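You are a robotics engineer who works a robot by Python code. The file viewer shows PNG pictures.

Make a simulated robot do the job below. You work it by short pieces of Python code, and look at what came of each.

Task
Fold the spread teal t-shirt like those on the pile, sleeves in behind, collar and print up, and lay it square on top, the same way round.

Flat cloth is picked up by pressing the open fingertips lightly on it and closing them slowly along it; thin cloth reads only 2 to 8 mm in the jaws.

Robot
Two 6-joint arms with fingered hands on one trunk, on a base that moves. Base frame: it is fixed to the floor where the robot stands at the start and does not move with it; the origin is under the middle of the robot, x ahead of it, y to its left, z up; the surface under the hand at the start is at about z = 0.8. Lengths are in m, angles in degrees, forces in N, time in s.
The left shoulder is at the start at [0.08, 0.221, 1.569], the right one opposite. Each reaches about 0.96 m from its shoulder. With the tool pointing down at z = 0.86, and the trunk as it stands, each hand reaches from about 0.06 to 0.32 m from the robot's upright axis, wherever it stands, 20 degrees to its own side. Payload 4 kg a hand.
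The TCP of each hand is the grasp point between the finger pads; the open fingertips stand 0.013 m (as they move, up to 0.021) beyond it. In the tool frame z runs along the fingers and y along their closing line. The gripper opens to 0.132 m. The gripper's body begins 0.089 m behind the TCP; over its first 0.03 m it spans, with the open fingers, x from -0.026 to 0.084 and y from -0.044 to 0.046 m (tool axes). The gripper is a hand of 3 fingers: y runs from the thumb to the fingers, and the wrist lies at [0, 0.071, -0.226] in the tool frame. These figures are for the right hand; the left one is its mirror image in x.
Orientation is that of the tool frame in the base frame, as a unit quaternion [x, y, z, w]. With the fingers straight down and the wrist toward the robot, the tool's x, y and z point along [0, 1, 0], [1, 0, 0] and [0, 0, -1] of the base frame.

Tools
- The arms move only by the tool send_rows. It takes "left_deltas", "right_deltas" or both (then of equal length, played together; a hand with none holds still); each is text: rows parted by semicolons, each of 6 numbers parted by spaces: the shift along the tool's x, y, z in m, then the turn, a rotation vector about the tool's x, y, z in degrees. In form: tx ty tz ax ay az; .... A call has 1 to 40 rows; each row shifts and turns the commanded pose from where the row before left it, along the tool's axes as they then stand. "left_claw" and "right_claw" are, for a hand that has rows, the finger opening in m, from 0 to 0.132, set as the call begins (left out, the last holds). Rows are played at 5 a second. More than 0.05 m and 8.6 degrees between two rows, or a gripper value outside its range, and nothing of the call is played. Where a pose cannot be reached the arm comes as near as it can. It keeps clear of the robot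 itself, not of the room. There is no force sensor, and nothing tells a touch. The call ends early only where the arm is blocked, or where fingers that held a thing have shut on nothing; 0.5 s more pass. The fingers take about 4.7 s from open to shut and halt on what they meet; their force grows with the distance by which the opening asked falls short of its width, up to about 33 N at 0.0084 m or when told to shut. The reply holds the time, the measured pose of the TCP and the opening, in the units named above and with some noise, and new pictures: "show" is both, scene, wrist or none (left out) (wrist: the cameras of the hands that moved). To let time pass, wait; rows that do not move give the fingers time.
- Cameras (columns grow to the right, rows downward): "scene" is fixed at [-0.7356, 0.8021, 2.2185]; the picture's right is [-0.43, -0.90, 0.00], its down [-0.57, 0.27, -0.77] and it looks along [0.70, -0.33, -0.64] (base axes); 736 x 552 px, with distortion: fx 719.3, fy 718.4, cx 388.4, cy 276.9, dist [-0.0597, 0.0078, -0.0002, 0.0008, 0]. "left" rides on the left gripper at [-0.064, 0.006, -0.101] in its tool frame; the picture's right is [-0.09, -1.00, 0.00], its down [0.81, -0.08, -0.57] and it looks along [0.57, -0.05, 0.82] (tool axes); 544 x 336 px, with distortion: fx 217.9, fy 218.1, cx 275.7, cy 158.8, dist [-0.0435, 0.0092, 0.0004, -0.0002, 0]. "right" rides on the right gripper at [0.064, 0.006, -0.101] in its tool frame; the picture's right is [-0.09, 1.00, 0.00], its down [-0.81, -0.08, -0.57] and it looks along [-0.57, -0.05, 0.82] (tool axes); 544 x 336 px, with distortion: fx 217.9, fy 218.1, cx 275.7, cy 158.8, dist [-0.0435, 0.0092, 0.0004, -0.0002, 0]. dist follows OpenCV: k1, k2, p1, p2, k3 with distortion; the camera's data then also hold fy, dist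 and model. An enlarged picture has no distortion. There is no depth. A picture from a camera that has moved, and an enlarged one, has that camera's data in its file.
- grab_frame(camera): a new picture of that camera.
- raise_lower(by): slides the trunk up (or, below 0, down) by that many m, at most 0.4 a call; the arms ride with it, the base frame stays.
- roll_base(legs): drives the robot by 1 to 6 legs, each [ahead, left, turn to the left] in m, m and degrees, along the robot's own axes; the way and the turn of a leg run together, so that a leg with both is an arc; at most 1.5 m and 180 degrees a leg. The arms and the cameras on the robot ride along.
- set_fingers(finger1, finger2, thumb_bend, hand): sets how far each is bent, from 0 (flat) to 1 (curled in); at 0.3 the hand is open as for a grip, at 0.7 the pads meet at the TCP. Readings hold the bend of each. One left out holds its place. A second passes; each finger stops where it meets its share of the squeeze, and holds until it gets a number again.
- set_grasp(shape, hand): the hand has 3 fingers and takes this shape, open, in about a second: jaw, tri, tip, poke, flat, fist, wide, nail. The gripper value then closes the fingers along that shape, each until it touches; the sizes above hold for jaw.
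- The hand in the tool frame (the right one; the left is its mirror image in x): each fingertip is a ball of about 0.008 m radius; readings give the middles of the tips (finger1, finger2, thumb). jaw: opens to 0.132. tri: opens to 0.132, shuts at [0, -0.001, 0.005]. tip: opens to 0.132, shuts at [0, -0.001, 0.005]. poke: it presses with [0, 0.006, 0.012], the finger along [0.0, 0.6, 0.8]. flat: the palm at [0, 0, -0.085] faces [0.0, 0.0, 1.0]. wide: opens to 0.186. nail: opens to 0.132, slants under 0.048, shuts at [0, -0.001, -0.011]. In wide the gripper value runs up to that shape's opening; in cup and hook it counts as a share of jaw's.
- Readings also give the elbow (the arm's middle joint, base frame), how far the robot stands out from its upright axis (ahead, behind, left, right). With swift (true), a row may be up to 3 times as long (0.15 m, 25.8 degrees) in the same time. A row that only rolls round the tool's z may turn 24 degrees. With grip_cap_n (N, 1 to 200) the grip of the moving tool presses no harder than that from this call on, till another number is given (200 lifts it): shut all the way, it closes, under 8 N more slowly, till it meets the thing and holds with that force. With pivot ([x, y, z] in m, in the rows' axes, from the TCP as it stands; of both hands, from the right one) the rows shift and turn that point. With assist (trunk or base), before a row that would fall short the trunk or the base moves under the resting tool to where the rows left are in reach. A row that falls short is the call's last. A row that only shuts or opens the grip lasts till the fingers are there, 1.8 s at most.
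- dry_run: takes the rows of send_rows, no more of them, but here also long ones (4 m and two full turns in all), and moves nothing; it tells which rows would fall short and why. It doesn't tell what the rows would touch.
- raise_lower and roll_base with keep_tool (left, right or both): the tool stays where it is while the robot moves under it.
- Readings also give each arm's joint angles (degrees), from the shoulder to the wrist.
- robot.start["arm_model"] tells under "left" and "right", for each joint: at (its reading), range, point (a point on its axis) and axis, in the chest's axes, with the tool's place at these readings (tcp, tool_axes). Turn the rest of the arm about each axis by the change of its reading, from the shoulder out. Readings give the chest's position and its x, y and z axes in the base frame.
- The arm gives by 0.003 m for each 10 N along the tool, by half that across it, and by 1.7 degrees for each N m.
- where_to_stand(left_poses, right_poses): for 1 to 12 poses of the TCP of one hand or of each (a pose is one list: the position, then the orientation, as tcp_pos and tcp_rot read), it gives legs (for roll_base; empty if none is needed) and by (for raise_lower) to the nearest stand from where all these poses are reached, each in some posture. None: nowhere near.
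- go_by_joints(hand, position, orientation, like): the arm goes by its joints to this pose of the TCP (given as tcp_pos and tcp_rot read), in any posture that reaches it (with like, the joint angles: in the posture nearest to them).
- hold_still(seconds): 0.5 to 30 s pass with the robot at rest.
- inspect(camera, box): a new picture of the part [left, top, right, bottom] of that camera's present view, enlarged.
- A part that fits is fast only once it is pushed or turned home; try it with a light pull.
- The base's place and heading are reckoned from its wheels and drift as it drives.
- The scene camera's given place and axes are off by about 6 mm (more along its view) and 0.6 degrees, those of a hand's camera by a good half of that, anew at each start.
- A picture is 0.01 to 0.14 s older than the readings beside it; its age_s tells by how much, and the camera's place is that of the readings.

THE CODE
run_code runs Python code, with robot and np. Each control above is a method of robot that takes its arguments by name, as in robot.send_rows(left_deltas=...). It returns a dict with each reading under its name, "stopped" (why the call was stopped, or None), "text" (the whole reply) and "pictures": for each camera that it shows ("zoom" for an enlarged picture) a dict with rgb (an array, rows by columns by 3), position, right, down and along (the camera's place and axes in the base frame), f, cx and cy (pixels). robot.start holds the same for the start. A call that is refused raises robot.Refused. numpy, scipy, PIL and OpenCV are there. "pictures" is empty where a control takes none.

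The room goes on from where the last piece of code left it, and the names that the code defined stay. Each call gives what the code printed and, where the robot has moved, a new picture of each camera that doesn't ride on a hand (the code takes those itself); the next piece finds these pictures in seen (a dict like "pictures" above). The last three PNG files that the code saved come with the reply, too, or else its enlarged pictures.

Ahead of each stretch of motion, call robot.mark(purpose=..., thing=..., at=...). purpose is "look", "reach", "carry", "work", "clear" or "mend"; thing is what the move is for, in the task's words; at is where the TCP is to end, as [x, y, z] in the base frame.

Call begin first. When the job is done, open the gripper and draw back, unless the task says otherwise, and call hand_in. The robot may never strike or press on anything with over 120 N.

Request:
begin()

```text
The code runs in /workdir/runs/start0.
time: 0.0
left_tcp_pos: [0.7285, 0.2216, 1.0377]
left_tcp_rot: [0.685, 0.685, 0.175, 0.175]
left_opening: 0.1319
left_shape: jaw
left_bend: [0.3, 0.3, 0.3]
left_fingertips: [[-0.0122, 0.0742, 0.005], [0.0123, 0.0733, 0.0051], [-0.0006, -0.0742, 0.004]]
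left_joint angles: [0.0, 36.6, 0.0, 56.7, 0.0, -104.5, 0.0]
left_elbow: [0.334, 0.221, 1.29]
right_tcp_pos: [0.6301, 0.0002, 1.0473]
right_tcp_rot: [0.707, 0.707, -0.001, 0.0]
right_opening: 0.1319
right_shape: jaw
right_bend: [0.3, 0.3, 0.3]
right_fingertips: [[0.0128, 0.0733, 0.0055], [-0.0121, 0.0744, 0.0052], [-0.0005, -0.075, 0.0043]]
right_joint angles: [-19.7, 54.5, 0.0, 23.9, 13.8, -115.9, 21.5]
right_elbow: [0.388, -0.111, 1.382]
trunk travel left (down, up): [-0.821, 0.019]
robot x, y, heading: [-0.0019, -0.0016, 0.2]
stands out: [0.81, 0.29, 0.29, 0.31]
chest position: [0.0059, 0.001, 1.5686]
chest axes: [[1.0, 0.0, -0.0038], [0.0, 1.0, -0.0007], [0.0038, 0.0007, 1.0]]
at 0 s; pictures: scene
```

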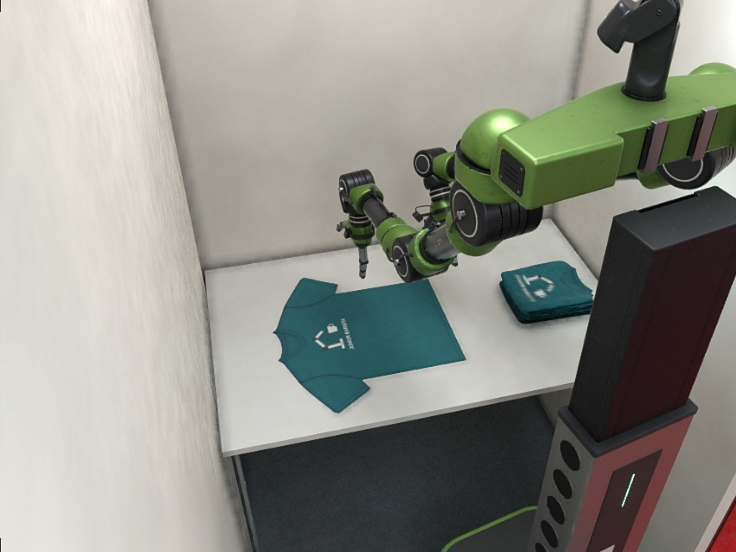

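```python
import json
from PIL import Image
print(robot.start.keys())
print(robot.start['arm_model'])
r=robot.inspect(camera='scene',box=[250,250,490,430]); Image.fromarray(r['pictures']['zoom']['rgb']).save('a.png')
za=r['pictures']['zoom']; print({k:v for k,v in za.items() if k!='rgb'}, za['rgb'].shape)
r=robot.inspect(camera='scene',box=[485,240,615,338]); Image.fromarray(r['pictures']['zoom']['rgb']).save('b.png')
zb=r['pictures']['zoom']; print({k:v for k,v in zb.items() if k!='rgb'})
L=robot.grab_frame(camera='left')['pictures']['left']; R=robot.grab_frame(camera='right')['pictures']['right']
print({k:v for k,v in L.items() if k!='rgb'})
Image.fromarray(np.vstack([L['rgb'],R['rgb']])).resize((1088,1344),Image.LANCZOS).save('c.png')
```

```text
dict_keys(['stopped', 'text', 'time', 'left_tcp_pos', 'left_tcp_rot', 'left_opening', 'left_shape', 'left_bend', 'left_fingertips', 'left_joint angles', 'left_elbow', 'right_tcp_pos', 'right_tcp_rot', 'right_opening', 'right_shape', 'right_bend', 'right_fingertips', 'right_joint angles', 'right_elbow', 'trunk travel left (down, up)', 'robot x, y, heading', 'stands out', 'chest position', 'chest axes', 'pictures', 'arm_model'])
{'left': {'at': [0.01, 36.62, 0.0, 56.74, 0.0, -104.55, 0.0], 'range': [[-107.0, 107.0], [-66.0, 124.0], [0.0, 0.0], [2.0, 147.0], [-164.0, 164.0], [-115.0, 115.0], [-172.0, 172.0]], 'point': [[0.0737, 0.2197, 0.1042], [0.0741, 0.2198, 0.0006], [0.1415, 0.2199, -0.0895], [0.3293, 0.22, -0.2768], [0.4409, 0.2201, -0.3078], [0.673, 0.2201, -0.2933], [0.6597, 0.2201, -0.3621]], 'axis': [[-0.0038, -0.0007, 1.0], [0.0002, -1.0, -0.0007], [0.0, 0.0, 0.0], [0.0002, -1.0, -0.0007], [-0.9981, -0.0001, -0.0623], [0.0002, -1.0, -0.0006], [0.1904, -0.0006, 0.9817]], 'slides': [False, False, False, False, False, False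, False], 'tcp': [0.7206, 0.2203, -0.5249], 'tool_axes': [[-0.0002, 1.0, 0.0006], [0.8744, -0.0001, 0.4852], [0.4852, 0.0007, -0.8744]]}, 'right': {'at': [-19.69, 54.48, 0.0, 23.88, 13.85, -115.87, 21.53], 'range': [[-107.0, 107.0], [-66.0, 124.0], [0.0, 0.0], [2.0, 147.0], [-164.0, 164.0], [-115.0, 115.0], [-172.0, 172.0]], 'point': [[0.0737, -0.2219, 0.1039], [0.0741, -0.2219, 0.0003], [0.1605, -0.191, -0.0647], [0.3829, -0.1115, -0.1854], [0.4768, -0.0779, -0.2443], [0.6915, -0.0011, -0.2904], [0.6468, -0.0011, -0.3443]], 'axis': [[0.0038, 0.0007, -1.0], [0.3369, -0.9415, 0.0006], [0.0, 0.0, 0.0], [0.3369, -0.9415, 0.0006], [0.9229, 0.3301, -0.198], [0.2826, -0.9303, -0.234], [-0.638, -0.0001, -0.77]], 'slides': [False, False, False, False, False, False, False], 'tcp': [0.6222, -0.0012, -0.5164], 'tool_axes': [[0.0, 1.0, -0.0001], [1.0, 0.0, 0.0062], [0.0062, -0.0001, -1.0]]}}
{'position': array([-0.7356,  0.8021,  2.2185]), 'right': array([-0.4318, -0.902 ,  0.    ]), 'down': array([-0.5732,  0.2744, -0.7721]), 'along': array([ 0.6964, -0.3334, -0.6355]), 'f': 2185.4, 'cx': 424.5, 'cy': 81.9, 'age_s': 0.046} (550, 736, 3)
{'position': array([-0.7356,  0.8021,  2.2185]), 'right': array([-0.4318, -0.902 ,  0.    ]), 'down': array([-0.5732,  0.2744, -0.7721]), 'along': array([ 0.6964, -0.3334, -0.6355]), 'f': 4013.4, 'cx': -537.5, 'cy': 207.1, 'age_s': 0.046}
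{'position': array([0.6867, 0.1584, 1.1296]), 'right': array([-0.8747, -0.0929, -0.4758]), 'down': array([-0.3411,  0.8154,  0.4677]), 'along': array([ 0.3445,  0.5714, -0.7448]), 'f': 217.9, 'cx': 275.7, 'cy': 158.8, 'fy': 218.1, 'dist': array([-0.0435,  0.0092,  0.0004, -0.0002,  0.    ]), 'model': 'radial', 'age_s': 0.035}
at 0 s; pictures: a.png, b.png, c.png
```

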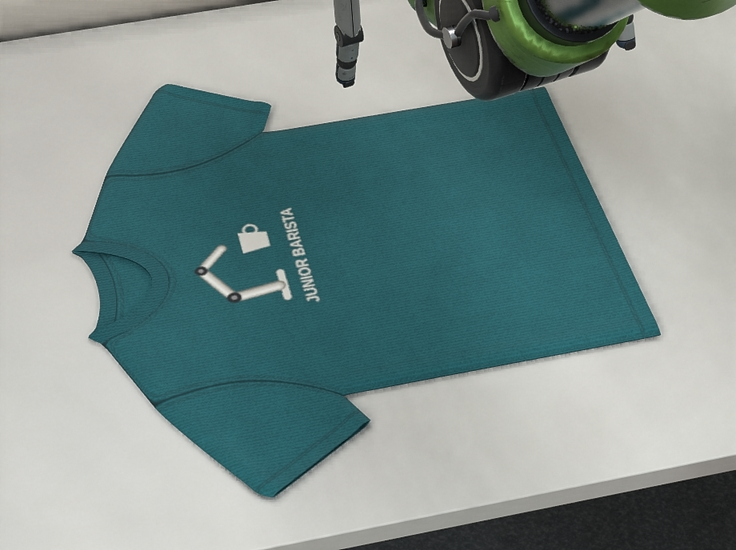

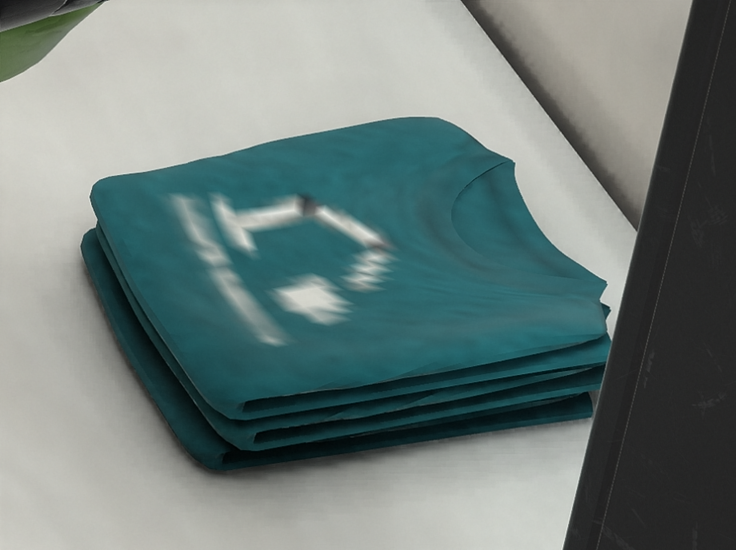

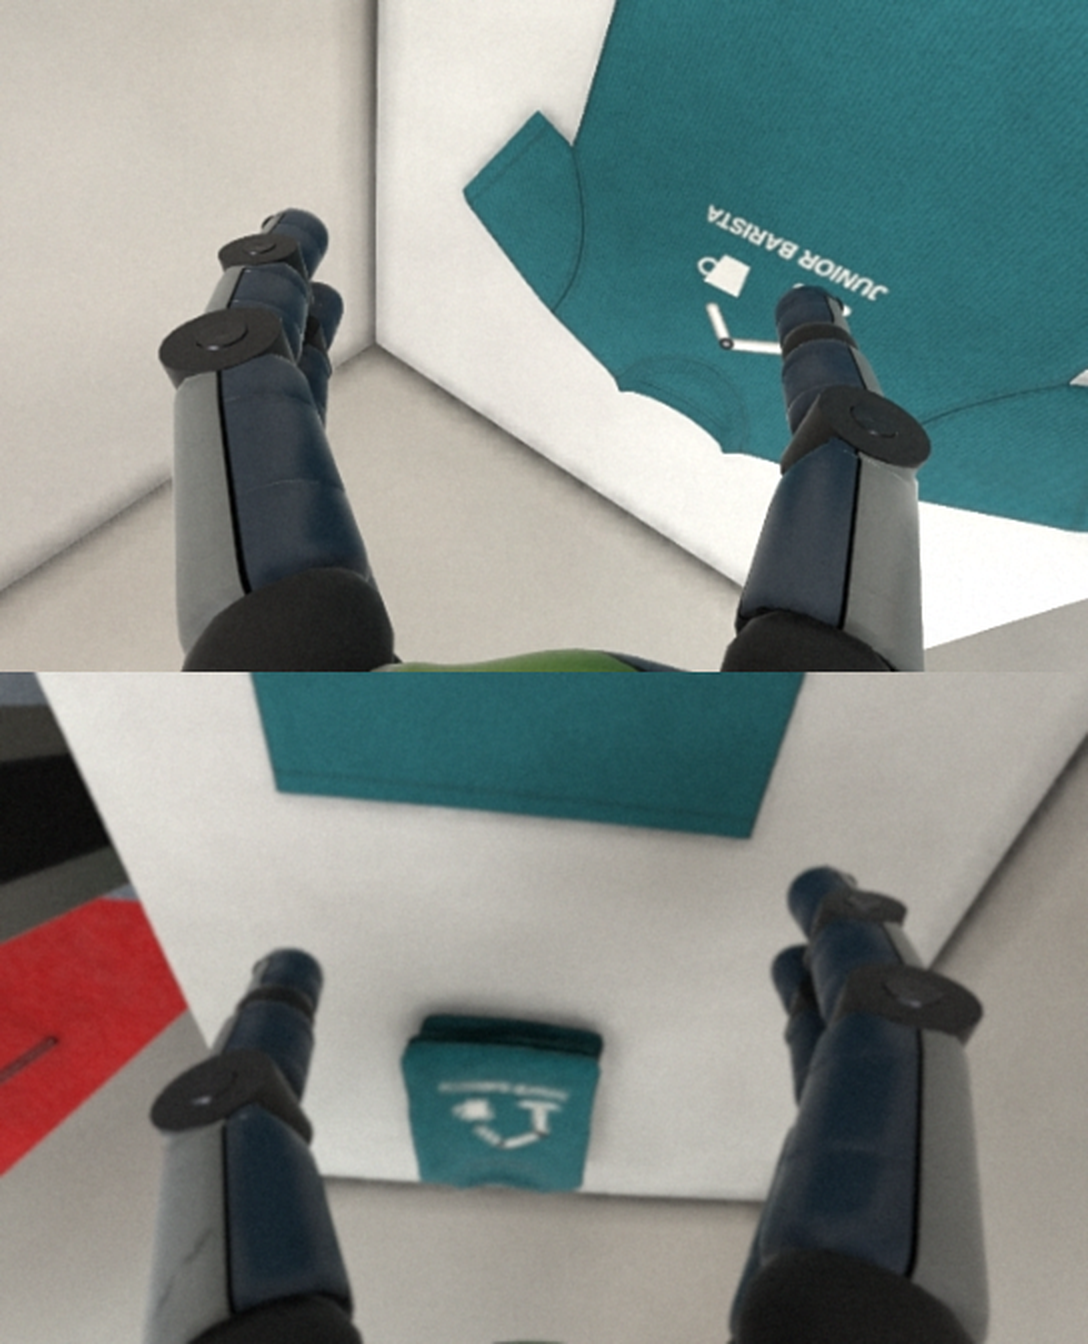

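```python
import cv2
from scipy.spatial.transform import Rotation as Rot
def ray(p,u,v):
    f=p['f']; fy=p.get('fy',f)
    if 'dist' in p and p['dist'] is not None:
        K=np.array([[f,0,p['cx']],[0,fy,p['cy']],[0,0,1.]])
        x,y=cv2.undistortPoints(np.array([[[u,v]]],float),K,np.array(p['dist'],float))[0,0]
    else:
        x=(u-p['cx'])/f; y=(v-p['cy'])/fy
    d=np.array(p['along'])+x*np.array(p['right'])+y*np.array(p['down'])
    return np.array(p['position']),d/np.linalg.norm(d)
def hit(p,u,v,z=0.8):
    o,d=ray(p,u,v); return o+d*(z-o[2])/d[2]
def proj(p,P):
    P=np.asarray(P,float); D=P-np.array(p['position'])
    zc=D@np.array(p['along']); x=D@np.array(p['right'])/zc; y=D@np.array(p['down'])/zc
    if 'dist' in p and p['dist'] is not None:
        k1,k2,p1,p2,k3=p['dist']; r2=x*x+y*y
        s=1+k1*r2+k2*r2*r2+k3*r2**3
        x,y=x*s+2*p1*x*y+p2*(r2+2*x*x), y*s+p1*(r2+2*y*y)+2*p2*x*y
    u=x*p['f']+p['cx']; v=y*p.get('fy',p['f'])+p['cy']
    u=np.where(zc>0.01,u,-1e4)
    return np.stack([u,v],-1)
def ortho(p,z=0.8,xr=(0.25,1.15),yr=(-0.8,0.8),s=800,grid=True):
    # picture: up = +x, left=+y
    W=int((yr[1]-yr[0])*s);H=int((xr[1]-xr[0])*s)
    yy=yr[1]-(np.arange(W)+.5)/s; xx=xr[1]-(np.arange(H)+.5)/s
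    Y,X=np.meshgrid(yy,xx)
    uv=proj(p,np.stack([X,Y,np.full_like(X,z)],-1)).astype(np.float32)
    im=cv2.remap(p['rgb'],uv[...,0],uv[...,1],cv2.INTER_CUBIC)
    if grid:
        ov=im.copy()
        for x in np.arange(np.ceil(xr[0]*10-1e-6)/10,xr[1],0.1):
            r=int((xr[1]-x)*s); cv2.line(ov,(0,r),(W,r),(255,200,0),1); cv2.putText(im,'%.1f'%x,(2,r-2),0,0.45,(255,0,0),1);cv2.putText(ov,'%.1f'%x,(2,r-2),0,0.45,(255,0,0),1)
        for y in np.arange(np.ceil(yr[0]*10-1e-6)/10,yr[1],0.1):
            c=int((yr[1]-y)*s); cv2.line(ov,(c,0),(c,H),(255,200,0),1); cv2.putText(im,'%.1f'%y,(c+2,12),0,0.45,(255,0,0),1);cv2.putText(ov,'%.1f'%y,(c+2,12),0,0.45,(255,0,0),1)
        im=cv2.addWeighted(im,0.6,ov,0.4,0)
    return im
def save(im,n): Image.fromarray(im).save(n)
def tri(*rays):
    A=np.zeros((3,3));b=np.zeros(3)
    for o,d in rays:
        M=np.eye(3)-np.outer(d,d);A+=M;b+=M@o
    P=np.linalg.solve(A,b)
    return P,[np.linalg.norm(np.cross(P-o,d)) for o,d in rays]
S0=robot.grab_frame(camera='scene')['pictures']['scene']
L0,R0=L,R
save(ortho(S0),'a.png'); save(ortho(L0),'b.png'); save(ortho(R0),'c.png')
print('hem near',tri(ray(za,660,334),ray(R0,277/2,(791-672)/2)))
print('hem far',tri(ray(za,543,86),ray(R0,751/2,(837-672)/2)))
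print('sleeve far a',tri(ray(za,271,105),ray(L0,539/2,111/2)))
print('sleeve far b',tri(ray(za,164,85),ray(L0,464/2,190/2)))
print('collar far',tri(ray(za,73,251),ray(L0,620/2,391/2)))
print('collar near',tri(ray(za,89,337),ray(L0,723/2,452/2)))
```

```text
hem near (array([0.41523031, 0.01812362, 0.79018734]), [np.float64(0.002282914165465411), np.float64(0.0022829141654655168)])
hem far (array([ 0.79460315, -0.0619214 ,  0.7691577 ]), [np.float64(0.004820540232537285), np.float64(0.004820540232537149)])
sleeve far a (array([0.86351508, 0.21631525, 0.799054  ]), [np.float64(0.008353306392478029), np.float64(0.008353306392477562)])
sleeve far b (array([0.93809836, 0.30052087, 0.80085274]), [np.float64(0.00690997058182001), np.float64(0.006909970581820095)])
collar far (array([0.74812695, 0.46282397, 0.7971898 ]), [np.float64(0.006913153655413496), np.float64(0.006913153655413653)])
collar near (array([0.63639353, 0.4856533 , 0.79523442]), [np.float64(0.006494335239785063), np.float64(0.006494335239785158)])
at 0 s; pictures: a.png, b.png, c.png
```

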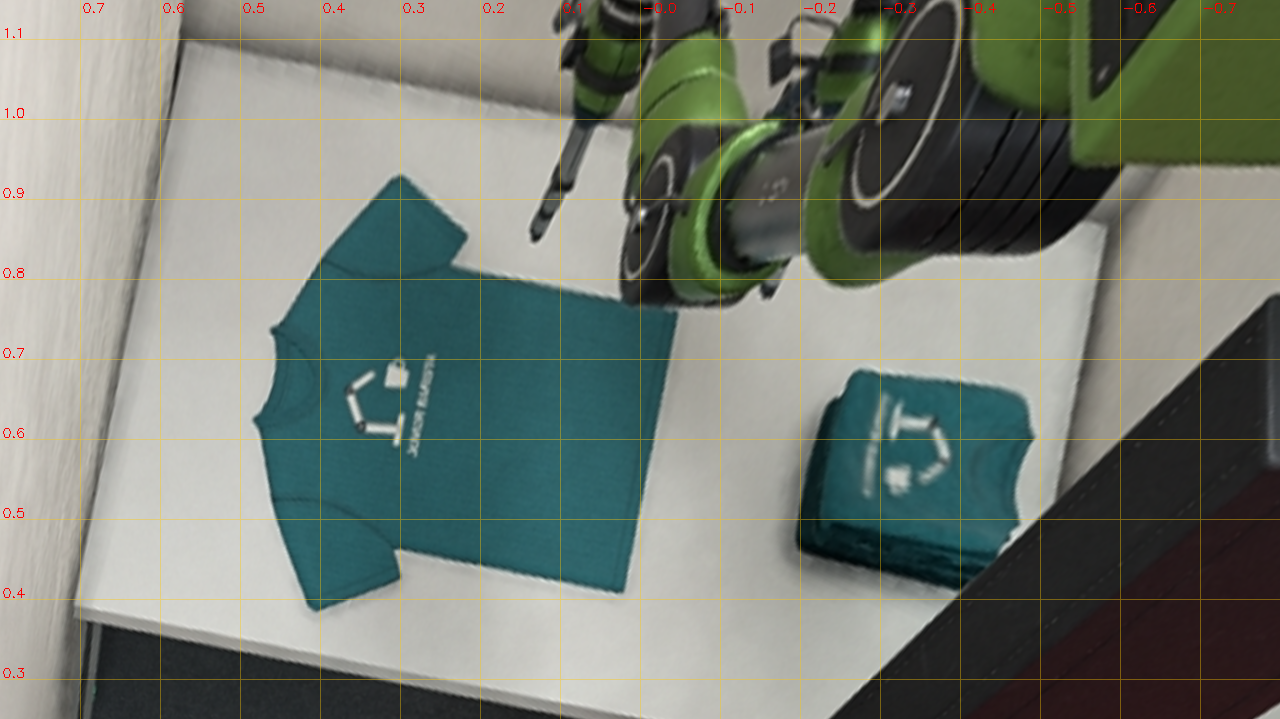

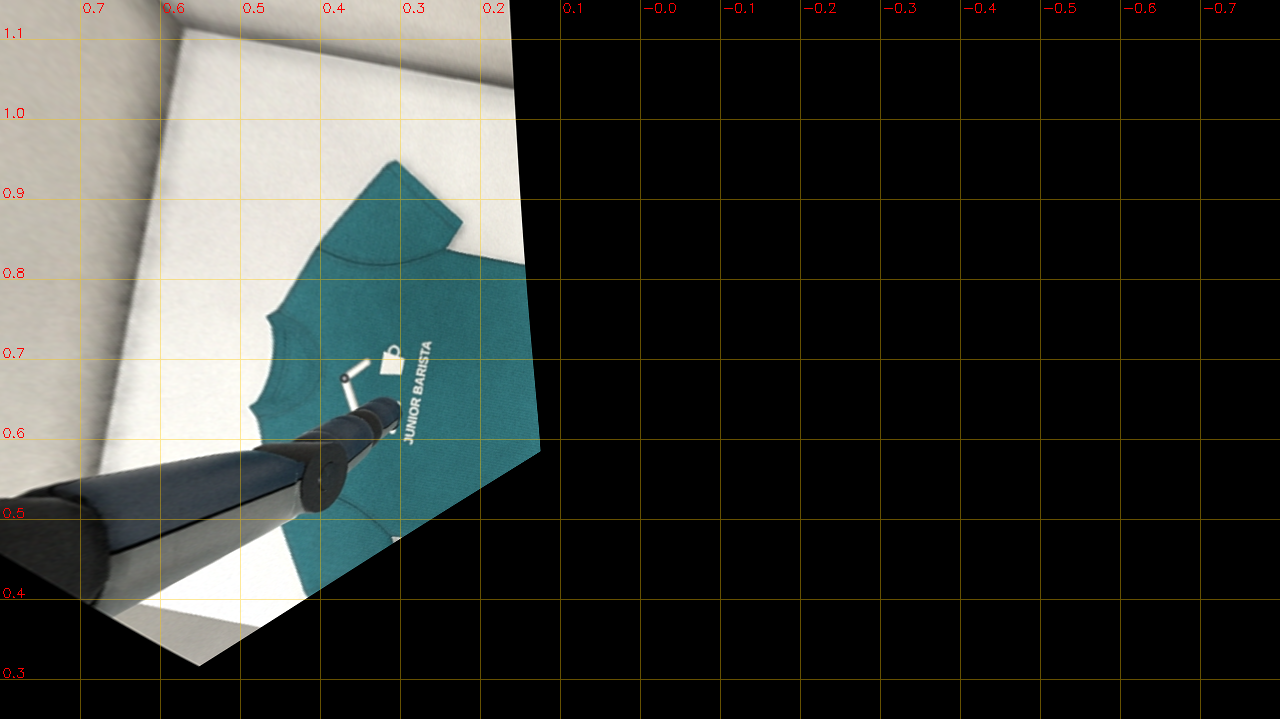

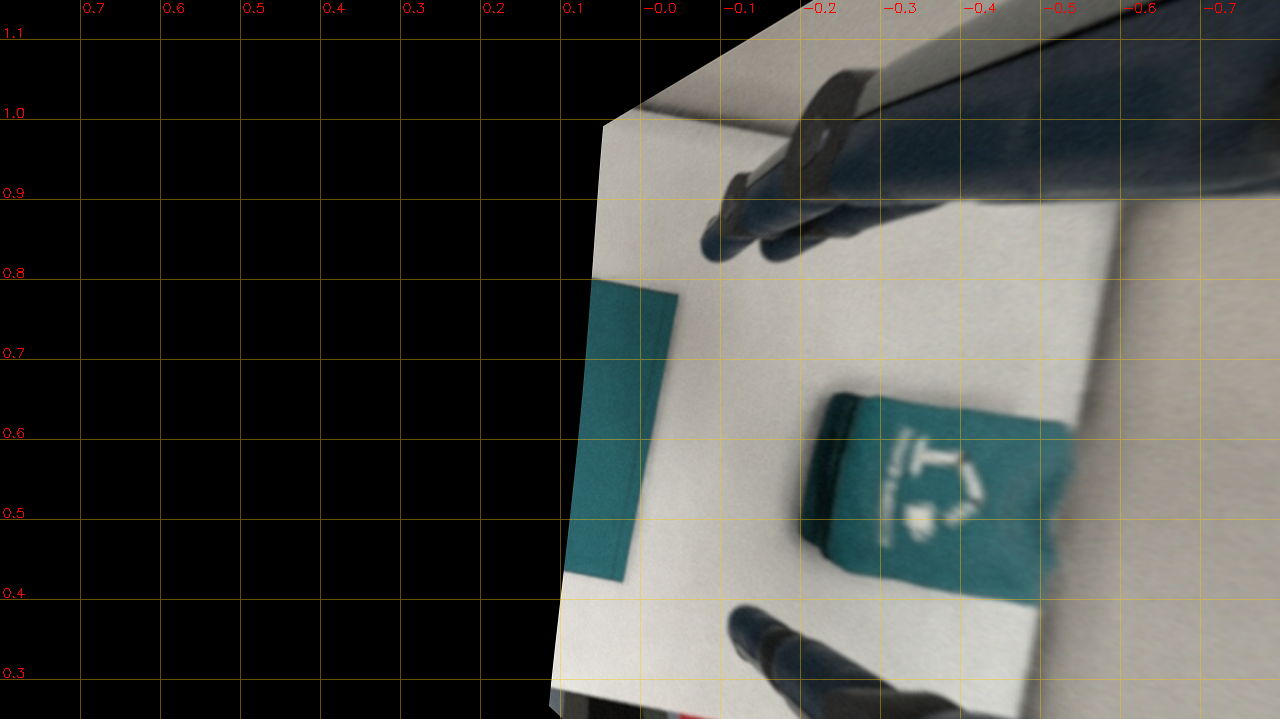

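```python
def zoom(cam,box,name=None):
    z=robot.inspect(camera=cam,box=box)['pictures']['zoom']
    if name: save(z['rgb'],name)
    return z
z1=zoom('scene',[262,320,385,420],'a.png')
z2=zoom('scene',[400,290,500,380],'b.png')
z3=zoom('right',[180,150,320,280],'c.png')
```

```text
at 0 s; pictures: a.png, b.png, c.png
```

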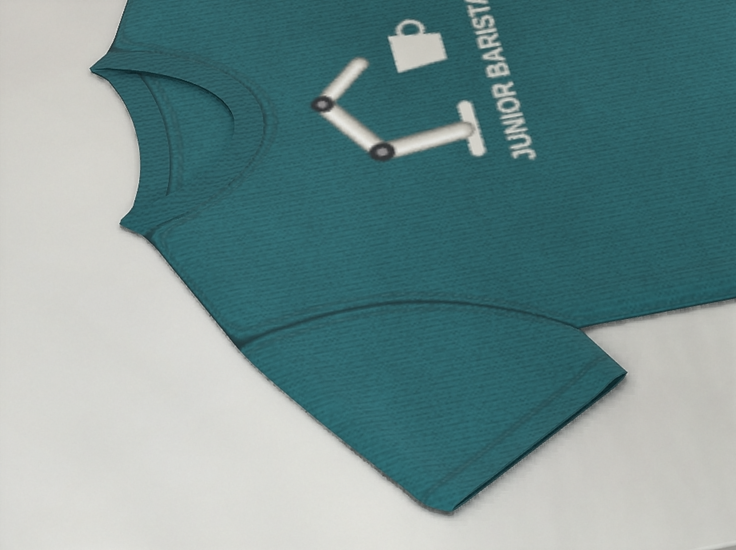

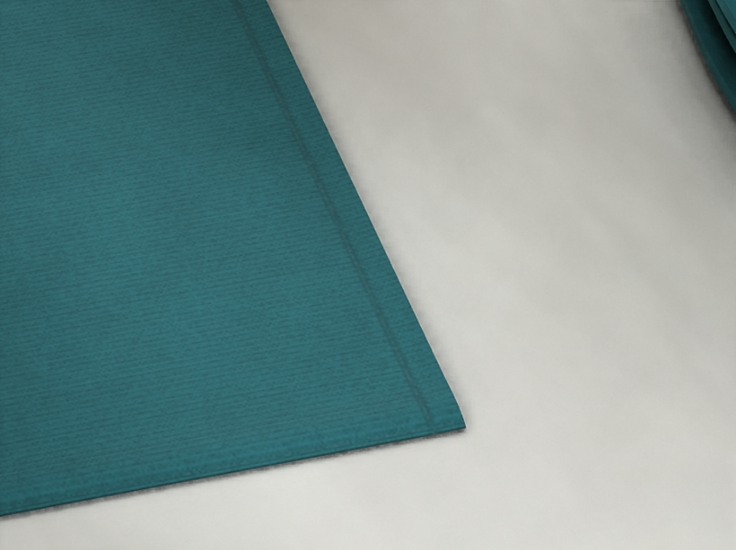

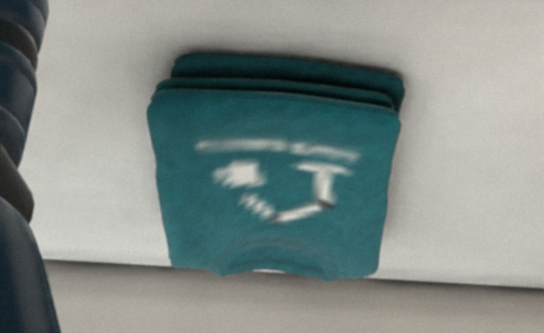

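```python
from scipy.optimize import least_squares
AM=robot.start['arm_model']
def fk(hand,q,chest,full=False):
    m=AM[hand]; Rm=np.eye(3); t=np.zeros(3); pts=[]
    for i in range(7):
        p=np.array(m['point'][i]); pts.append(Rm@p+t)
        a=np.array(m['axis'][i])
        if np.linalg.norm(a)<.5: continue
        Ri=Rot.from_rotvec(a/np.linalg.norm(a)*np.radians(q[i]-m['at'][i])).as_matrix()
        t=t+Rm@(p-Ri@p); Rm=Rm@Ri
    P=Rm@np.array(m['tcp'])+t; Rt=Rm@np.array(m['tool_axes']).T
    cp,cR=chest
    if full: return cR@P+cp,cR@Rt,[cR@p+cp for p in pts]
    return cR@P+cp,cR@Rt
def chest_at(x,y,h,z): return np.array([x,y,z]),Rot.from_euler('z',h,degrees=True).as_matrix()
IDX=[0,1,3,4,5,6]
def ik(hand,P,Rt,chest,q0):
    lo=np.array(AM[hand]['range'])[IDX,0]; hi=np.array(AM[hand]['range'])[IDX,1]
    def f(x):
        q=np.zeros(7);q[IDX]=x
        p,r=fk(hand,q,chest)
        return np.r_[(p-P)*1000,Rot.from_matrix(r@Rt.T).as_rotvec()*300]
    x0=np.clip(np.array(q0,float)[IDX],lo+.01,hi-.01)
    s=least_squares(f,x0,bounds=(lo,hi),max_nfev=40)
    q=np.zeros(7);q[IDX]=s.x
    return q,np.linalg.norm(s.fun)
def Rdown(yaw,tilt=0,side=0):
    # yaw: heading of tool y; tilt>0: fingers point toward tool y heading; side: about the heading axis
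    B=np.array([[0,1,0],[1,0,0],[0,0,-1.]]).T
    return Rot.from_euler('z',yaw,degrees=True).as_matrix()@Rot.from_euler('x',side,degrees=True).as_matrix()@Rot.from_euler('y',-tilt,degrees=True).as_matrix()@B
st=robot.start
ch=(np.array(st['chest position']),np.array(st['chest axes']).T)
for h in ('left','right'): print(fk(h,st[h+'_joint angles'],ch), st[h+'_tcp_pos'])
# pile
for n,a,b in [('foldfar',(93,186),(400,112)),('foldnear',(238,408),(150,100)),('joint1',(309,206),(328,205)),('joint2',(381,247),(277,218)),('cup',(312,303),(238,175)),('collar near',(607,284),(220,276)),('collar far',(514,162),(338,281))]:
    print(n,tri(ray(zb,*a),ray(z3,*b)))
```

```text
(array([0.72434892, 0.22082008, 1.04035082]), array([[-2.32905014e-05,  8.76327878e-01,  4.81724347e-01],
       [ 1.00000044e+00,  8.67862222e-05,  3.85567867e-06],
       [-9.92395472e-05,  4.81724409e-01, -8.76328340e-01]])) [0.7285, 0.2216, 1.0377]
(array([ 6.26333973e-01, -5.54461851e-04,  1.05014732e+00]), array([[-8.74723899e-04,  1.00002197e+00,  2.85848075e-03],
       [ 9.99999167e-01,  8.80148720e-04, -1.17936200e-03],
       [-1.18186014e-03,  2.85744746e-03, -1.00002191e+00]])) [0.6301, 0.0002, 1.0473]
foldfar (array([ 0.65434366, -0.2479767 ,  0.83093104]), [np.float64(0.0023637030803942585), np.float64(0.0023637030803940937)])
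foldnear (array([ 0.46260749, -0.21207436,  0.83723946]), [np.float64(0.0017131163175226711), np.float64(0.0017131163175223894)])
joint1 (array([ 0.58517975, -0.34262562,  0.83961572]), [np.float64(0.0065796654987894995), np.float64(0.006579665498789364)])
joint2 (array([ 0.53763886, -0.35545852,  0.84137847]), [np.float64(0.006155018263577433), np.float64(0.006155018263577604)])
cup (array([ 0.51440639, -0.29504543,  0.84114455]), [np.float64(0.005368270965689223), np.float64(0.00536827096568936)])
collar near (array([ 0.46393571, -0.44823995,  0.83880532]), [np.float64(0.006722944532464913), np.float64(0.006722944532465236)])
collar far (array([ 0.57984711, -0.47679601,  0.83133108]), [np.float64(0.009325854308020612), np.float64(0.009325854308020482)])
at 0 s; pictures: none, as the robot has not moved
```

```python
def corr(p,c):
    q=dict(p); Rm=Rot.from_rotvec(np.radians(c[3:6])).as_matrix()
    Mx=np.array([p['right'],p['down'],p['along']]).T
    M2=Mx@Rm
    q['position']=np.array(p['position'])+Mx@(np.array(c[:3])/1000)
    q['right'],q['down'],q['along']=M2[:,0],M2[:,1],M2[:,2]
    return q
zl=zoom('left',[215,40,470,240],'a.png')
zr=zoom('right',[110,0,400,110],'b.png')
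zs=zoom('scene',[335,235,385,285],'c.png')
```

```text
at 0 s; pictures: a.png, b.png, c.png
```

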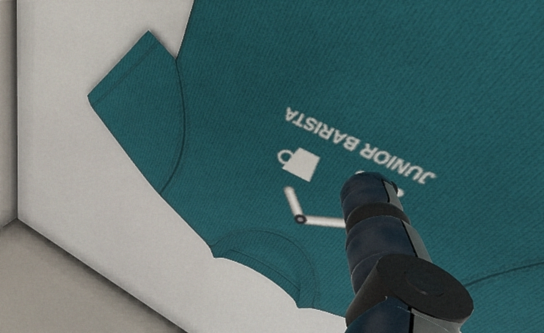

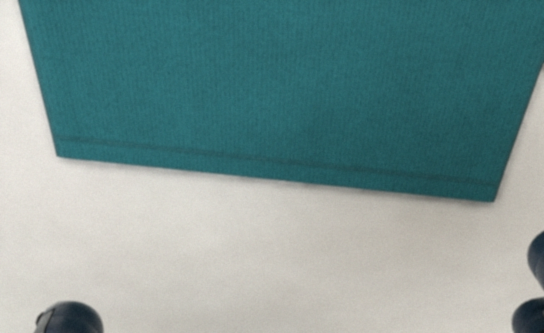

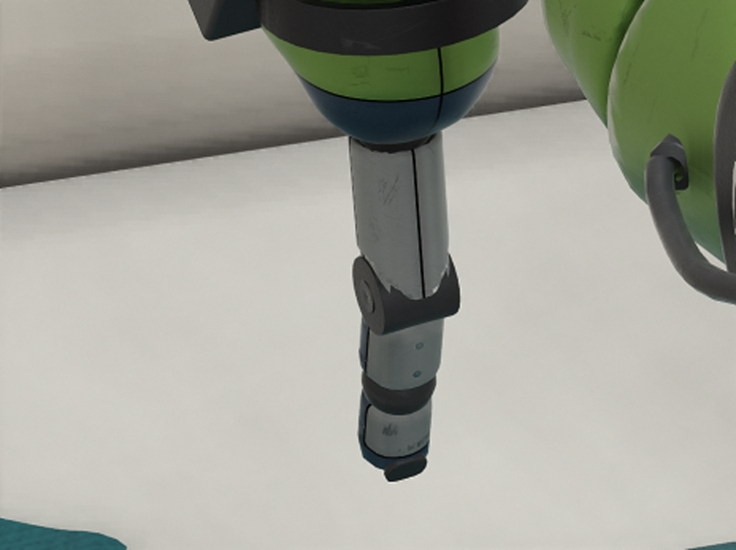

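```python
Rl=Rot.from_quat(st['left_tcp_rot']).as_matrix(); thumbL=np.array(st['left_tcp_pos'])+Rl@np.array([-0.0006,-0.0742,0.004])
# (name, plane offset or None, [(cam key, pic, u, v)])
obs=[('hemN',.003,[('s',z2,465,428),('r',zr,57,156)]),
('hemF',.003,[('s',za,543,86),('r',zr,494,202)]),
('cuffFa',.003,[('s',za,271,105),('l',zl,149,31)]),
('cuffFb',.003,[('s',za,163,85),('l',zl,88,96)]),
('armF',.003,[('s',za,263,131),('l',zl,177,61)]),
('colF',.003,[('s',z1,91,69),('l',zl,213,257)]),
('colN',.003,[('s',z1,120,224),('l',zl,299,308)]),
('j2',.005,[('s',z1,322,103),('l',zl,300,218)]),
('pj1',None,[('s',zb,309,206),('r',z3,328,205)]),
('pj2',None,[('s',zb,381,247),('r',z3,277,218)]),
('pcup',None,[('s',zb,312,303),('r',z3,238,175)]),
]
def res(x):
    c={'s':x[0:6],'l':x[6:12],'r':x[12:18]}; zt=0.8+x[18]/1000
    out=[x[0:3]/np.array([6,6,10]),x[3:6]/0.5,x[6:9]/3,x[9:12]/.3,x[12:15]/3,x[15:18]/.3,[x[18]/4]]
    for i,(n,dz,ob) in enumerate(obs):
        P=x[19+3*i:22+3*i].copy()
        if dz is not None: out.append([(P[2]-zt-dz)/.001])
        for k,p,u,v in ob: out.append((proj(corr(p,c[k]),P)-[u,v])/(2 if dz else 4))
    out.append((proj(corr(zs,c['s']),thumbL)-[395,450])/12)
    return np.concatenate(out)
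x0=np.r_[np.zeros(19),np.concatenate([hit(o[2][0][1],o[2][0][2],o[2][0][3]) for o in obs])]
s=least_squares(res,x0,x_scale=np.r_[np.ones(19),np.ones(len(obs)*3)*.001])
np.set_printoptions(precision=4,suppress=True,linewidth=150)
print(s.x[:19],s.cost)
CC={'scene':s.x[0:6],'left':s.x[6:12],'right':s.x[12:18]}
PT={o[0]:s.x[19+3*i:22+3*i] for i,o in enumerate(obs)}
for k,v in PT.items(): print(k,v)
hm=(PT['hemN']+PT['hemF'])/2; cm=(PT['colF']+PT['colN'])/2
ax=cm-hm; print('len',np.linalg.norm(ax[:2]),'axis ang',np.degrees(np.arctan2(ax[1],ax[0]))-90,'hem',np.linalg.norm(PT['hemN']-PT['hemF']),np.degrees(np.arctan2(*(PT['hemF']-PT['hemN'])[[1,0]])))
TH=np.degrees(np.arctan2(ax[1],ax[0]))-90
RT=Rot.from_euler('z',TH,degrees=True).as_matrix()
def W(u,v,z=0.): return RT@np.array([u,v,z])
def T(P): return RT.T@np.asarray(P)
for k,v in PT.items(): print(k,T(v))
def ortho(p,z=0.8,ur=(0.25,1.0),vr=(-0.5,0.75),s=1000,step=0.05):
    Wd=int((vr[1]-vr[0])*s);H=int((ur[1]-ur[0])*s)
    V,U=np.meshgrid(vr[1]-(np.arange(Wd)+.5)/s,ur[1]-(np.arange(H)+.5)/s)
    uv=proj(p,np.stack([U,V,np.full_like(U,z)],-1)@RT.T).astype(np.float32)
    im=cv2.remap(p['rgb'],uv[...,0],uv[...,1],cv2.INTER_CUBIC); ov=im.copy(); tx=[]
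    for x in np.arange(np.ceil(ur[0]/step-1e-6)*step,ur[1],step):
        r=int((ur[1]-x)*s); cv2.line(ov,(0,r),(Wd,r),(255,200,0),1); tx.append(('%.2f'%x,(2,r-2)))
    for y in np.arange(np.ceil(vr[0]/step-1e-6)*step,vr[1],step):
        c=int((vr[1]-y)*s); cv2.line(ov,(c,0),(c,H),(255,200,0),1); tx.append(('%.2f'%y,(c+2,12)))
    im=cv2.addWeighted(im,0.75,ov,0.25,0)
    for t,o in tx: cv2.putText(im,t,o,0,0.38,(255,0,0),1)
    return im
def sc(p): return corr(p,CC['scene'])
save(ortho(sc(S0),0.802),'a.png')
save(np.hstack([ortho(sc(zb),0.84,(0.45,0.78),(-0.42,-0.08),1800),ortho(corr(z3,CC['right']),0.84,(0.45,0.78),(-0.42,-0.08),1800)]),'b.png')
save(ortho(sc(za),0.804,(0.28,0.92),(0.05,0.65),1500),'c.png')
```

```text
[-1.429  -4.3905  1.094   0.2805 -0.2711 -0.182  -2.2562 -0.3937 -2.8676  0.039  -0.1317  0.0169  0.4601 -0.9778  0.2914  0.1306  0.0594 -0.0105
  0.6999] 4.817221448623485
hemN [0.4251 0.0226 0.8037]
hemF [ 0.7824 -0.0465  0.8038]
cuffFa [0.8726 0.2188 0.804 ]
cuffFb [0.9509 0.3047 0.8037]
armF [0.8387 0.2408 0.8039]
colF [0.7556 0.4661 0.8035]
colN [0.6418 0.4881 0.8036]
j2 [0.6784 0.3666 0.8054]
pj1 [ 0.59   -0.3252  0.8564]
pj2 [ 0.5443 -0.3394  0.8567]
pcup [ 0.5218 -0.2801  0.8567]
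len 0.4981296090086718 axis ang -10.989329366231715 hem 0.36397525008670434 -10.936461701942223
hemN [0.413  0.1032 0.8037]
hemF [0.777  0.1035 0.8038]
cuffFa [0.8149 0.3811 0.804 ]
cuffFb [0.8754 0.4804 0.8037]
armF [0.7774 0.3963 0.8039]
colF [0.6529 0.6016 0.8035]
colN [0.537  0.6015 0.8036]
j2 [0.5961 0.4892 0.8054]
pj1 [ 0.6412 -0.2068  0.8564]
pj2 [ 0.599  -0.2294  0.8567]
pcup [ 0.5657 -0.1755  0.8567]
at 0 s; pictures: a.png, b.png, c.png
```

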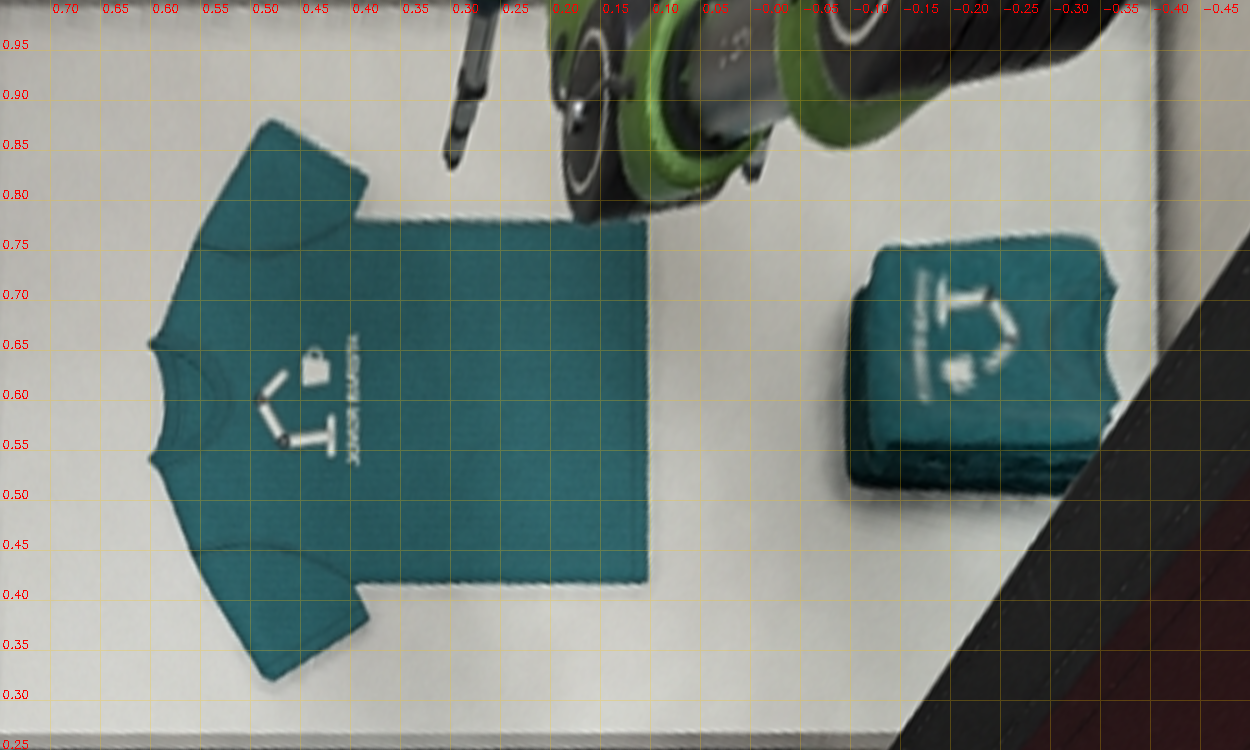

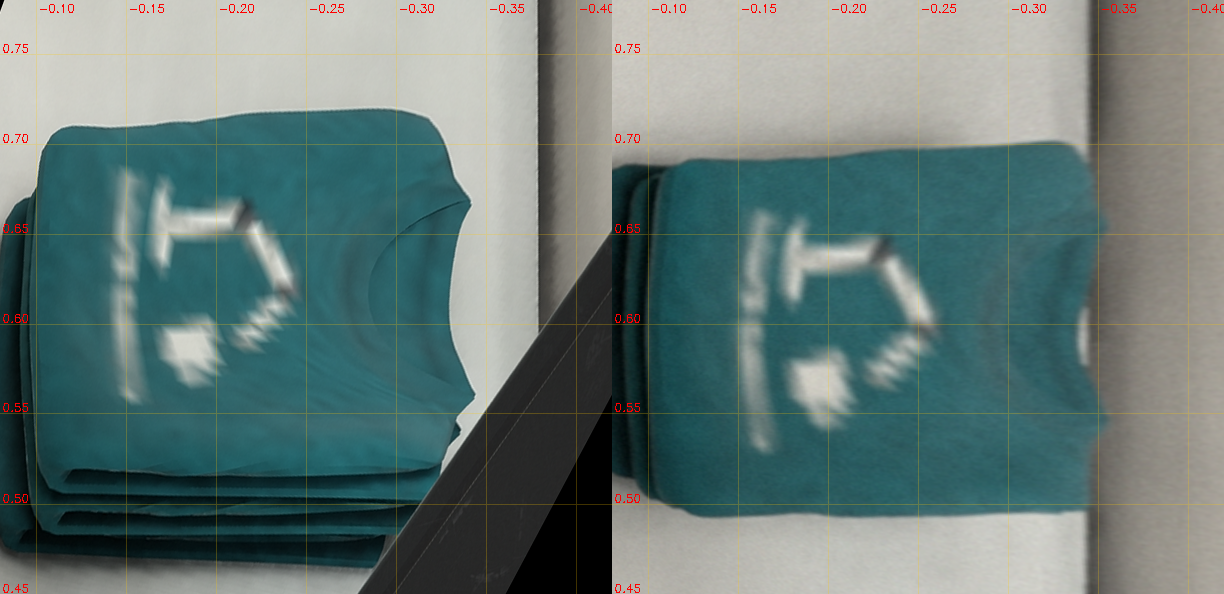

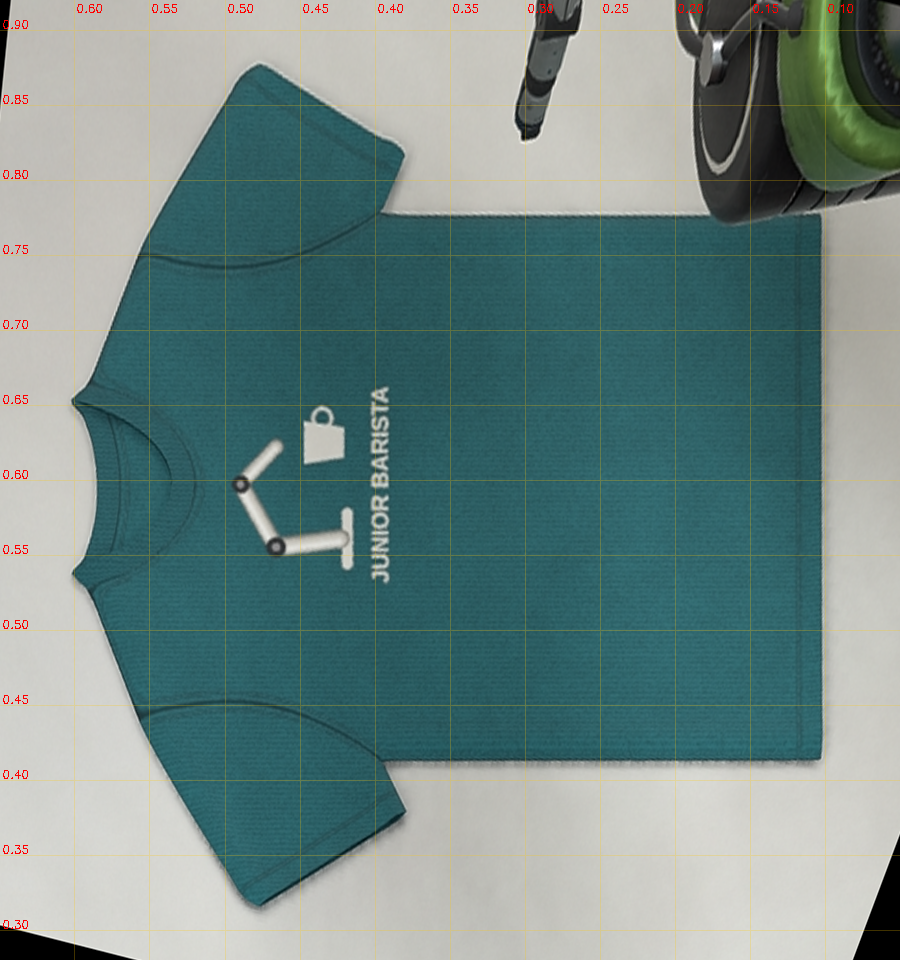

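```python
save(np.hstack([ortho(sc(zb),0.856,(0.45,0.75),(-0.38,-0.04),1800),ortho(corr(z3,CC['right']),0.856,(0.45,0.75),(-0.38,-0.04),1800)]),'b.png')
def bestik(h,P,Rt,ch,seeds=None):
    seeds=seeds or [[0,40,0,50,0,-100,0],[0,30,0,70,60,-70,90],[0,30,0,70,-60,-70,-90],[0,30,0,70,0,-40,160],[0,30,0,70,0,-40,-160]]
    best=None
    for q0 in seeds:
        q,e=ik(h,P,Rt,ch,q0)
        if best is None or e<best[1]: best=(q,e)
        if e<0.5: break
    return best
for zc in (1.55,1.48,1.41,1.34):
    print('chest',zc)
    for x in (0.3,0.35,0.4,0.45,0.5,0.55,0.6,0.65):
        q,e=ik('left',np.array([x,0.18,0.82]),Rdown(0),chest_at(0,0,0,zc),[0,40,0,50,0,-100,0])
        print('  ',x,np.round(q),round(e,1))
```

```text
chest 1.55
   0.3 [  -8.   -9.    0.   83.    6. -114.    8.] 0.0
   0.35 [  -7.   -1.    0.   75.    5. -114.    7.] 0.0
   0.4 [  -6.    7.    0.   66.    4. -113.    6.] 0.0
   0.45 [  -5.   16.    0.   53.    4. -109.    5.] 0.0
   0.5 [  -5.   29.    0.   33.    3. -102.    4.] 0.0
   0.55 [ -4.  41.   0.  12.   3. -91.   3.] 19.8
   0.6 [ -4.  43.   0.  12.   3. -90.   3.] 50.3
   0.65 [ -4.  45.   0.  12.   2. -88.   3.] 81.9
chest 1.48
   0.3 [  -9.  -16.    0.   97.    6. -115.   10.] 44.5
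   0.35 [  -7.   -8.    0.   89.    5. -115.    9.] 48.5
   0.4 [  -6.    2.    0.   79.    5. -115.    7.] 47.0
   0.45 [  -5.   12.    0.   66.    4. -115.    6.] 37.9
   0.5 [  -5.   23.    0.   53.    3. -115.    5.] 19.0
   0.55 [  -4.   32.    0.   40.    3. -112.    4.] 0.0
   0.6 [ -4.  48.   0.  12.   3. -98.   3.] 14.8
   0.65 [ -4.  50.   0.  12.   2. -96.   3.] 47.6
chest 1.41
   0.3 [ -10.  -23.    0.  112.    7. -115.   13.] 87.1
   0.35 [  -8.  -15.    0.  104.    6. -115.   10.] 94.7
   0.4 [  -7.   -6.    0.   94.    5. -115.    9.] 97.6
   0.45 [  -6.    6.    0.   81.    4. -115.    7.] 94.2
   0.5 [  -5.   34.    0.   38.    3. -115.    5.] 77.8
   0.55 [  -4.   41.    0.   31.    3. -115.    5.] 44.5
   0.6 [  -4.   44.    0.   30.    3. -115.    4.] 9.4
   0.65 [  -4.   54.    0.   12.    2. -105.    3.] 17.9
chest 1.34
   0.3 [ -12.  -30.    0.  125.    8. -115.   16.] 125.3
   0.35 [  -9.  -22.    0.  118.    7. -115.   12.] 136.0
   0.4 [  -8.  -12.    0.  109.    6. -115.   10.] 142.3
   0.45 [  -6.   -2.    0.   97.    5. -115.    9.] 143.3
   0.5 [  -5.   59.    0.    2.    3. -114.    4.] 109.7
   0.55 [  -4.   61.    0.    2.    3. -112.    4.] 75.4
   0.6 [  -4.   63.    0.    2.    3. -110.    4.] 40.5
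   0.65 [  -4.   57.    0.   17.    3. -115.    4.] 6.7
at 0 s; pictures: b.png
```

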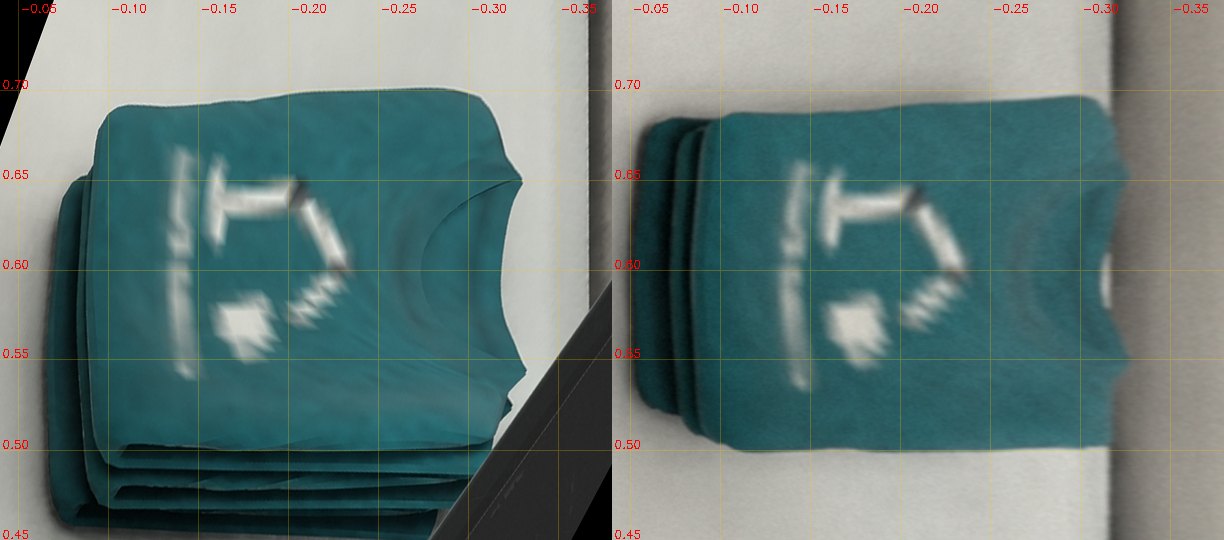

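```python
for yaw in (180,160,-160,90,-90,135,-135):
  for zc in (1.55,1.42,1.30):
    out=[]
    for x in (0.3,0.4,0.5,0.6,0.7,0.8):
        q,e=bestik('left',np.array([x,0.1,0.82]),Rdown(yaw),chest_at(0,0,0,zc))
        out.append('%.1f:'%x+('(%d %d %d)'%tuple(q[4:]) if e<1 else '--'))
    print(yaw,zc,' '.join(out))
```

```text
180 1.55 0.3:(-35 -43 -121) 0.4:(-25 -39 -140) 0.5:(-19 -36 -149) 0.6:(-19 -29 -151) 0.7:-- 0.8:--
180 1.42 0.3:(-26 -61 -135) 0.4:(-18 -59 -150) 0.5:(-13 -58 -158) 0.6:(-11 -54 -161) 0.7:(-11 -44 -162) 0.8:--
180 1.3 0.3:(-23 -80 -144) 0.4:(-16 -79 -157) 0.5:(-12 -78 -162) 0.6:(-9 -73 -165) 0.7:(-8 -64 -166) 0.8:(-9 -45 -165)
160 1.55 0.3:(-13 -31 -159) 0.4:-- 0.5:(5 -34 171) 0.6:(11 -27 163) 0.7:-- 0.8:--
160 1.42 0.3:(-8 -51 -165) 0.4:-- 0.5:-- 0.6:(6 -53 169) 0.7:(9 -44 165) 0.8:--
160 1.3 0.3:(-7 -72 -169) 0.4:-- 0.5:-- 0.6:(5 -72 171) 0.7:(7 -64 168) 0.8:(10 -45 163)
-160 1.55 0.3:(-41 -58 -99) 0.4:(-37 -52 -112) 0.5:(-35 -47 -119) 0.6:(-38 -38 -117) 0.7:-- 0.8:--
-160 1.42 0.3:(-35 -74 -113) 0.4:(-30 -70 -126) 0.5:(-27 -66 -133) 0.6:(-26 -61 -136) 0.7:(-28 -50 -133) 0.8:--
-160 1.3 0.3:(-34 -92 -125) 0.4:(-28 -88 -137) 0.5:(-25 -84 -142) 0.6:(-23 -78 -144) 0.7:(-22 -69 -143) 0.8:(-29 -44 -132)
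90 1.55 0.3:(42 -68 87) 0.4:(41 -72 86) 0.5:(42 -71 82) 0.6:-- 0.7:-- 0.8:--
90 1.42 0.3:(39 -85 101) 0.4:(39 -89 100) 0.5:(39 -89 98) 0.6:(40 -85 93) 0.7:-- 0.8:--
90 1.3 0.3:(39 -101 115) 0.4:(41 -105 114) 0.5:(41 -104 111) 0.6:(40 -100 105) 0.7:(39 -91 96) 0.8:--
-90 1.55 0.3:(-29 -101 -48) 0.4:(-33 -95 -56) 0.5:(-35 -87 -57) 0.6:-- 0.7:-- 0.8:--
-90 1.42 0.3:-- 0.4:(-37 -114 -69) 0.5:(-37 -107 -73) 0.6:(-37 -98 -70) 0.7:-- 0.8:--
-90 1.3 0.3:-- 0.4:-- 0.5:-- 0.6:(-41 -114 -84) 0.7:(-38 -99 -76) 0.8:--
135 1.55 0.3:(25 -35 140) 0.4:(29 -42 133) 0.5:(32 -43 127) 0.6:(38 -37 118) 0.7:-- 0.8:--
135 1.42 0.3:(18 -54 151) 0.4:(21 -61 144) 0.5:(23 -63 141) 0.6:(26 -60 137) 0.7:(30 -51 129) 0.8:--
135 1.3 0.3:(15 -75 157) 0.4:(19 -81 152) 0.5:(21 -82 149) 0.6:(23 -78 145) 0.7:(24 -70 140) 0.8:--
-135 1.55 0.3:(-41 -76 -79) 0.4:(-41 -69 -89) 0.5:(-42 -63 -93) 0.6:(-47 -51 -86) 0.7:-- 0.8:--
-135 1.42 0.3:(-39 -92 -93) 0.4:(-38 -86 -104) 0.5:(-37 -81 -109) 0.6:(-36 -74 -110) 0.7:(-40 -60 -103) 0.8:--
-135 1.3 0.3:(-42 -108 -107) 0.4:(-39 -102 -117) 0.5:(-37 -97 -121) 0.6:(-35 -90 -121) 0.7:(-34 -80 -118) 0.8:--
at 0 s; pictures: none, as the robot has not moved
```

```python
zq=zoom('scene',[200,380,600,552],'a.png')
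S=sc(S0)
for n,u,v,z in [('table FL',223,452,.8),('table BL',205,271,.8),('table BR',551,218,.8),('front edge',570,385,.8),('base rim',500,516,.25),('base rim',500,516,.15),('base rim2',445,548,.25),('under back L',241,456,0),('under R',540,395,0),('under R2',555,425,0)]:
    print(n,T(hit(S,u,v,z)))
# column silhouettes
for u,v in [(615,215),(560,410),(528,552),(735,195)]:
    o,d=ray(S,u,v); print([ (o+d*(y-o[1])/d[1]).round(3) for y in (0.1,0.0)])
```

```text
table FL [0.2669 0.7724 0.8   ]
table BL [0.9918 0.7754 0.8   ]
table BR [ 0.9947 -0.4113  0.8   ]
front edge [ 0.2602 -0.1358  0.8   ]
base rim [0.2505 0.0071 0.25  ]
base rim [ 0.3074 -0.0254  0.15  ]
base rim2 [0.1895 0.205  0.25  ]
under back L [0.8726 0.7779 0.    ]
under R [ 0.8777 -0.434   0.    ]
under R2 [ 0.7183 -0.4286  0.    ]
[array([-0.057,  0.1  ,  1.602]), array([0.039, 0.   , 1.514])]
[array([-0.036,  0.1  ,  1.125]), array([0.063, 0.   , 0.969])]
[array([-0.042,  0.1  ,  0.599]), array([ 0.057, -0.   ,  0.368])]
[array([-0.243,  0.1  ,  1.747]), array([-0.174,  0.   ,  1.68 ])]
at 0 s; pictures: a.png
```

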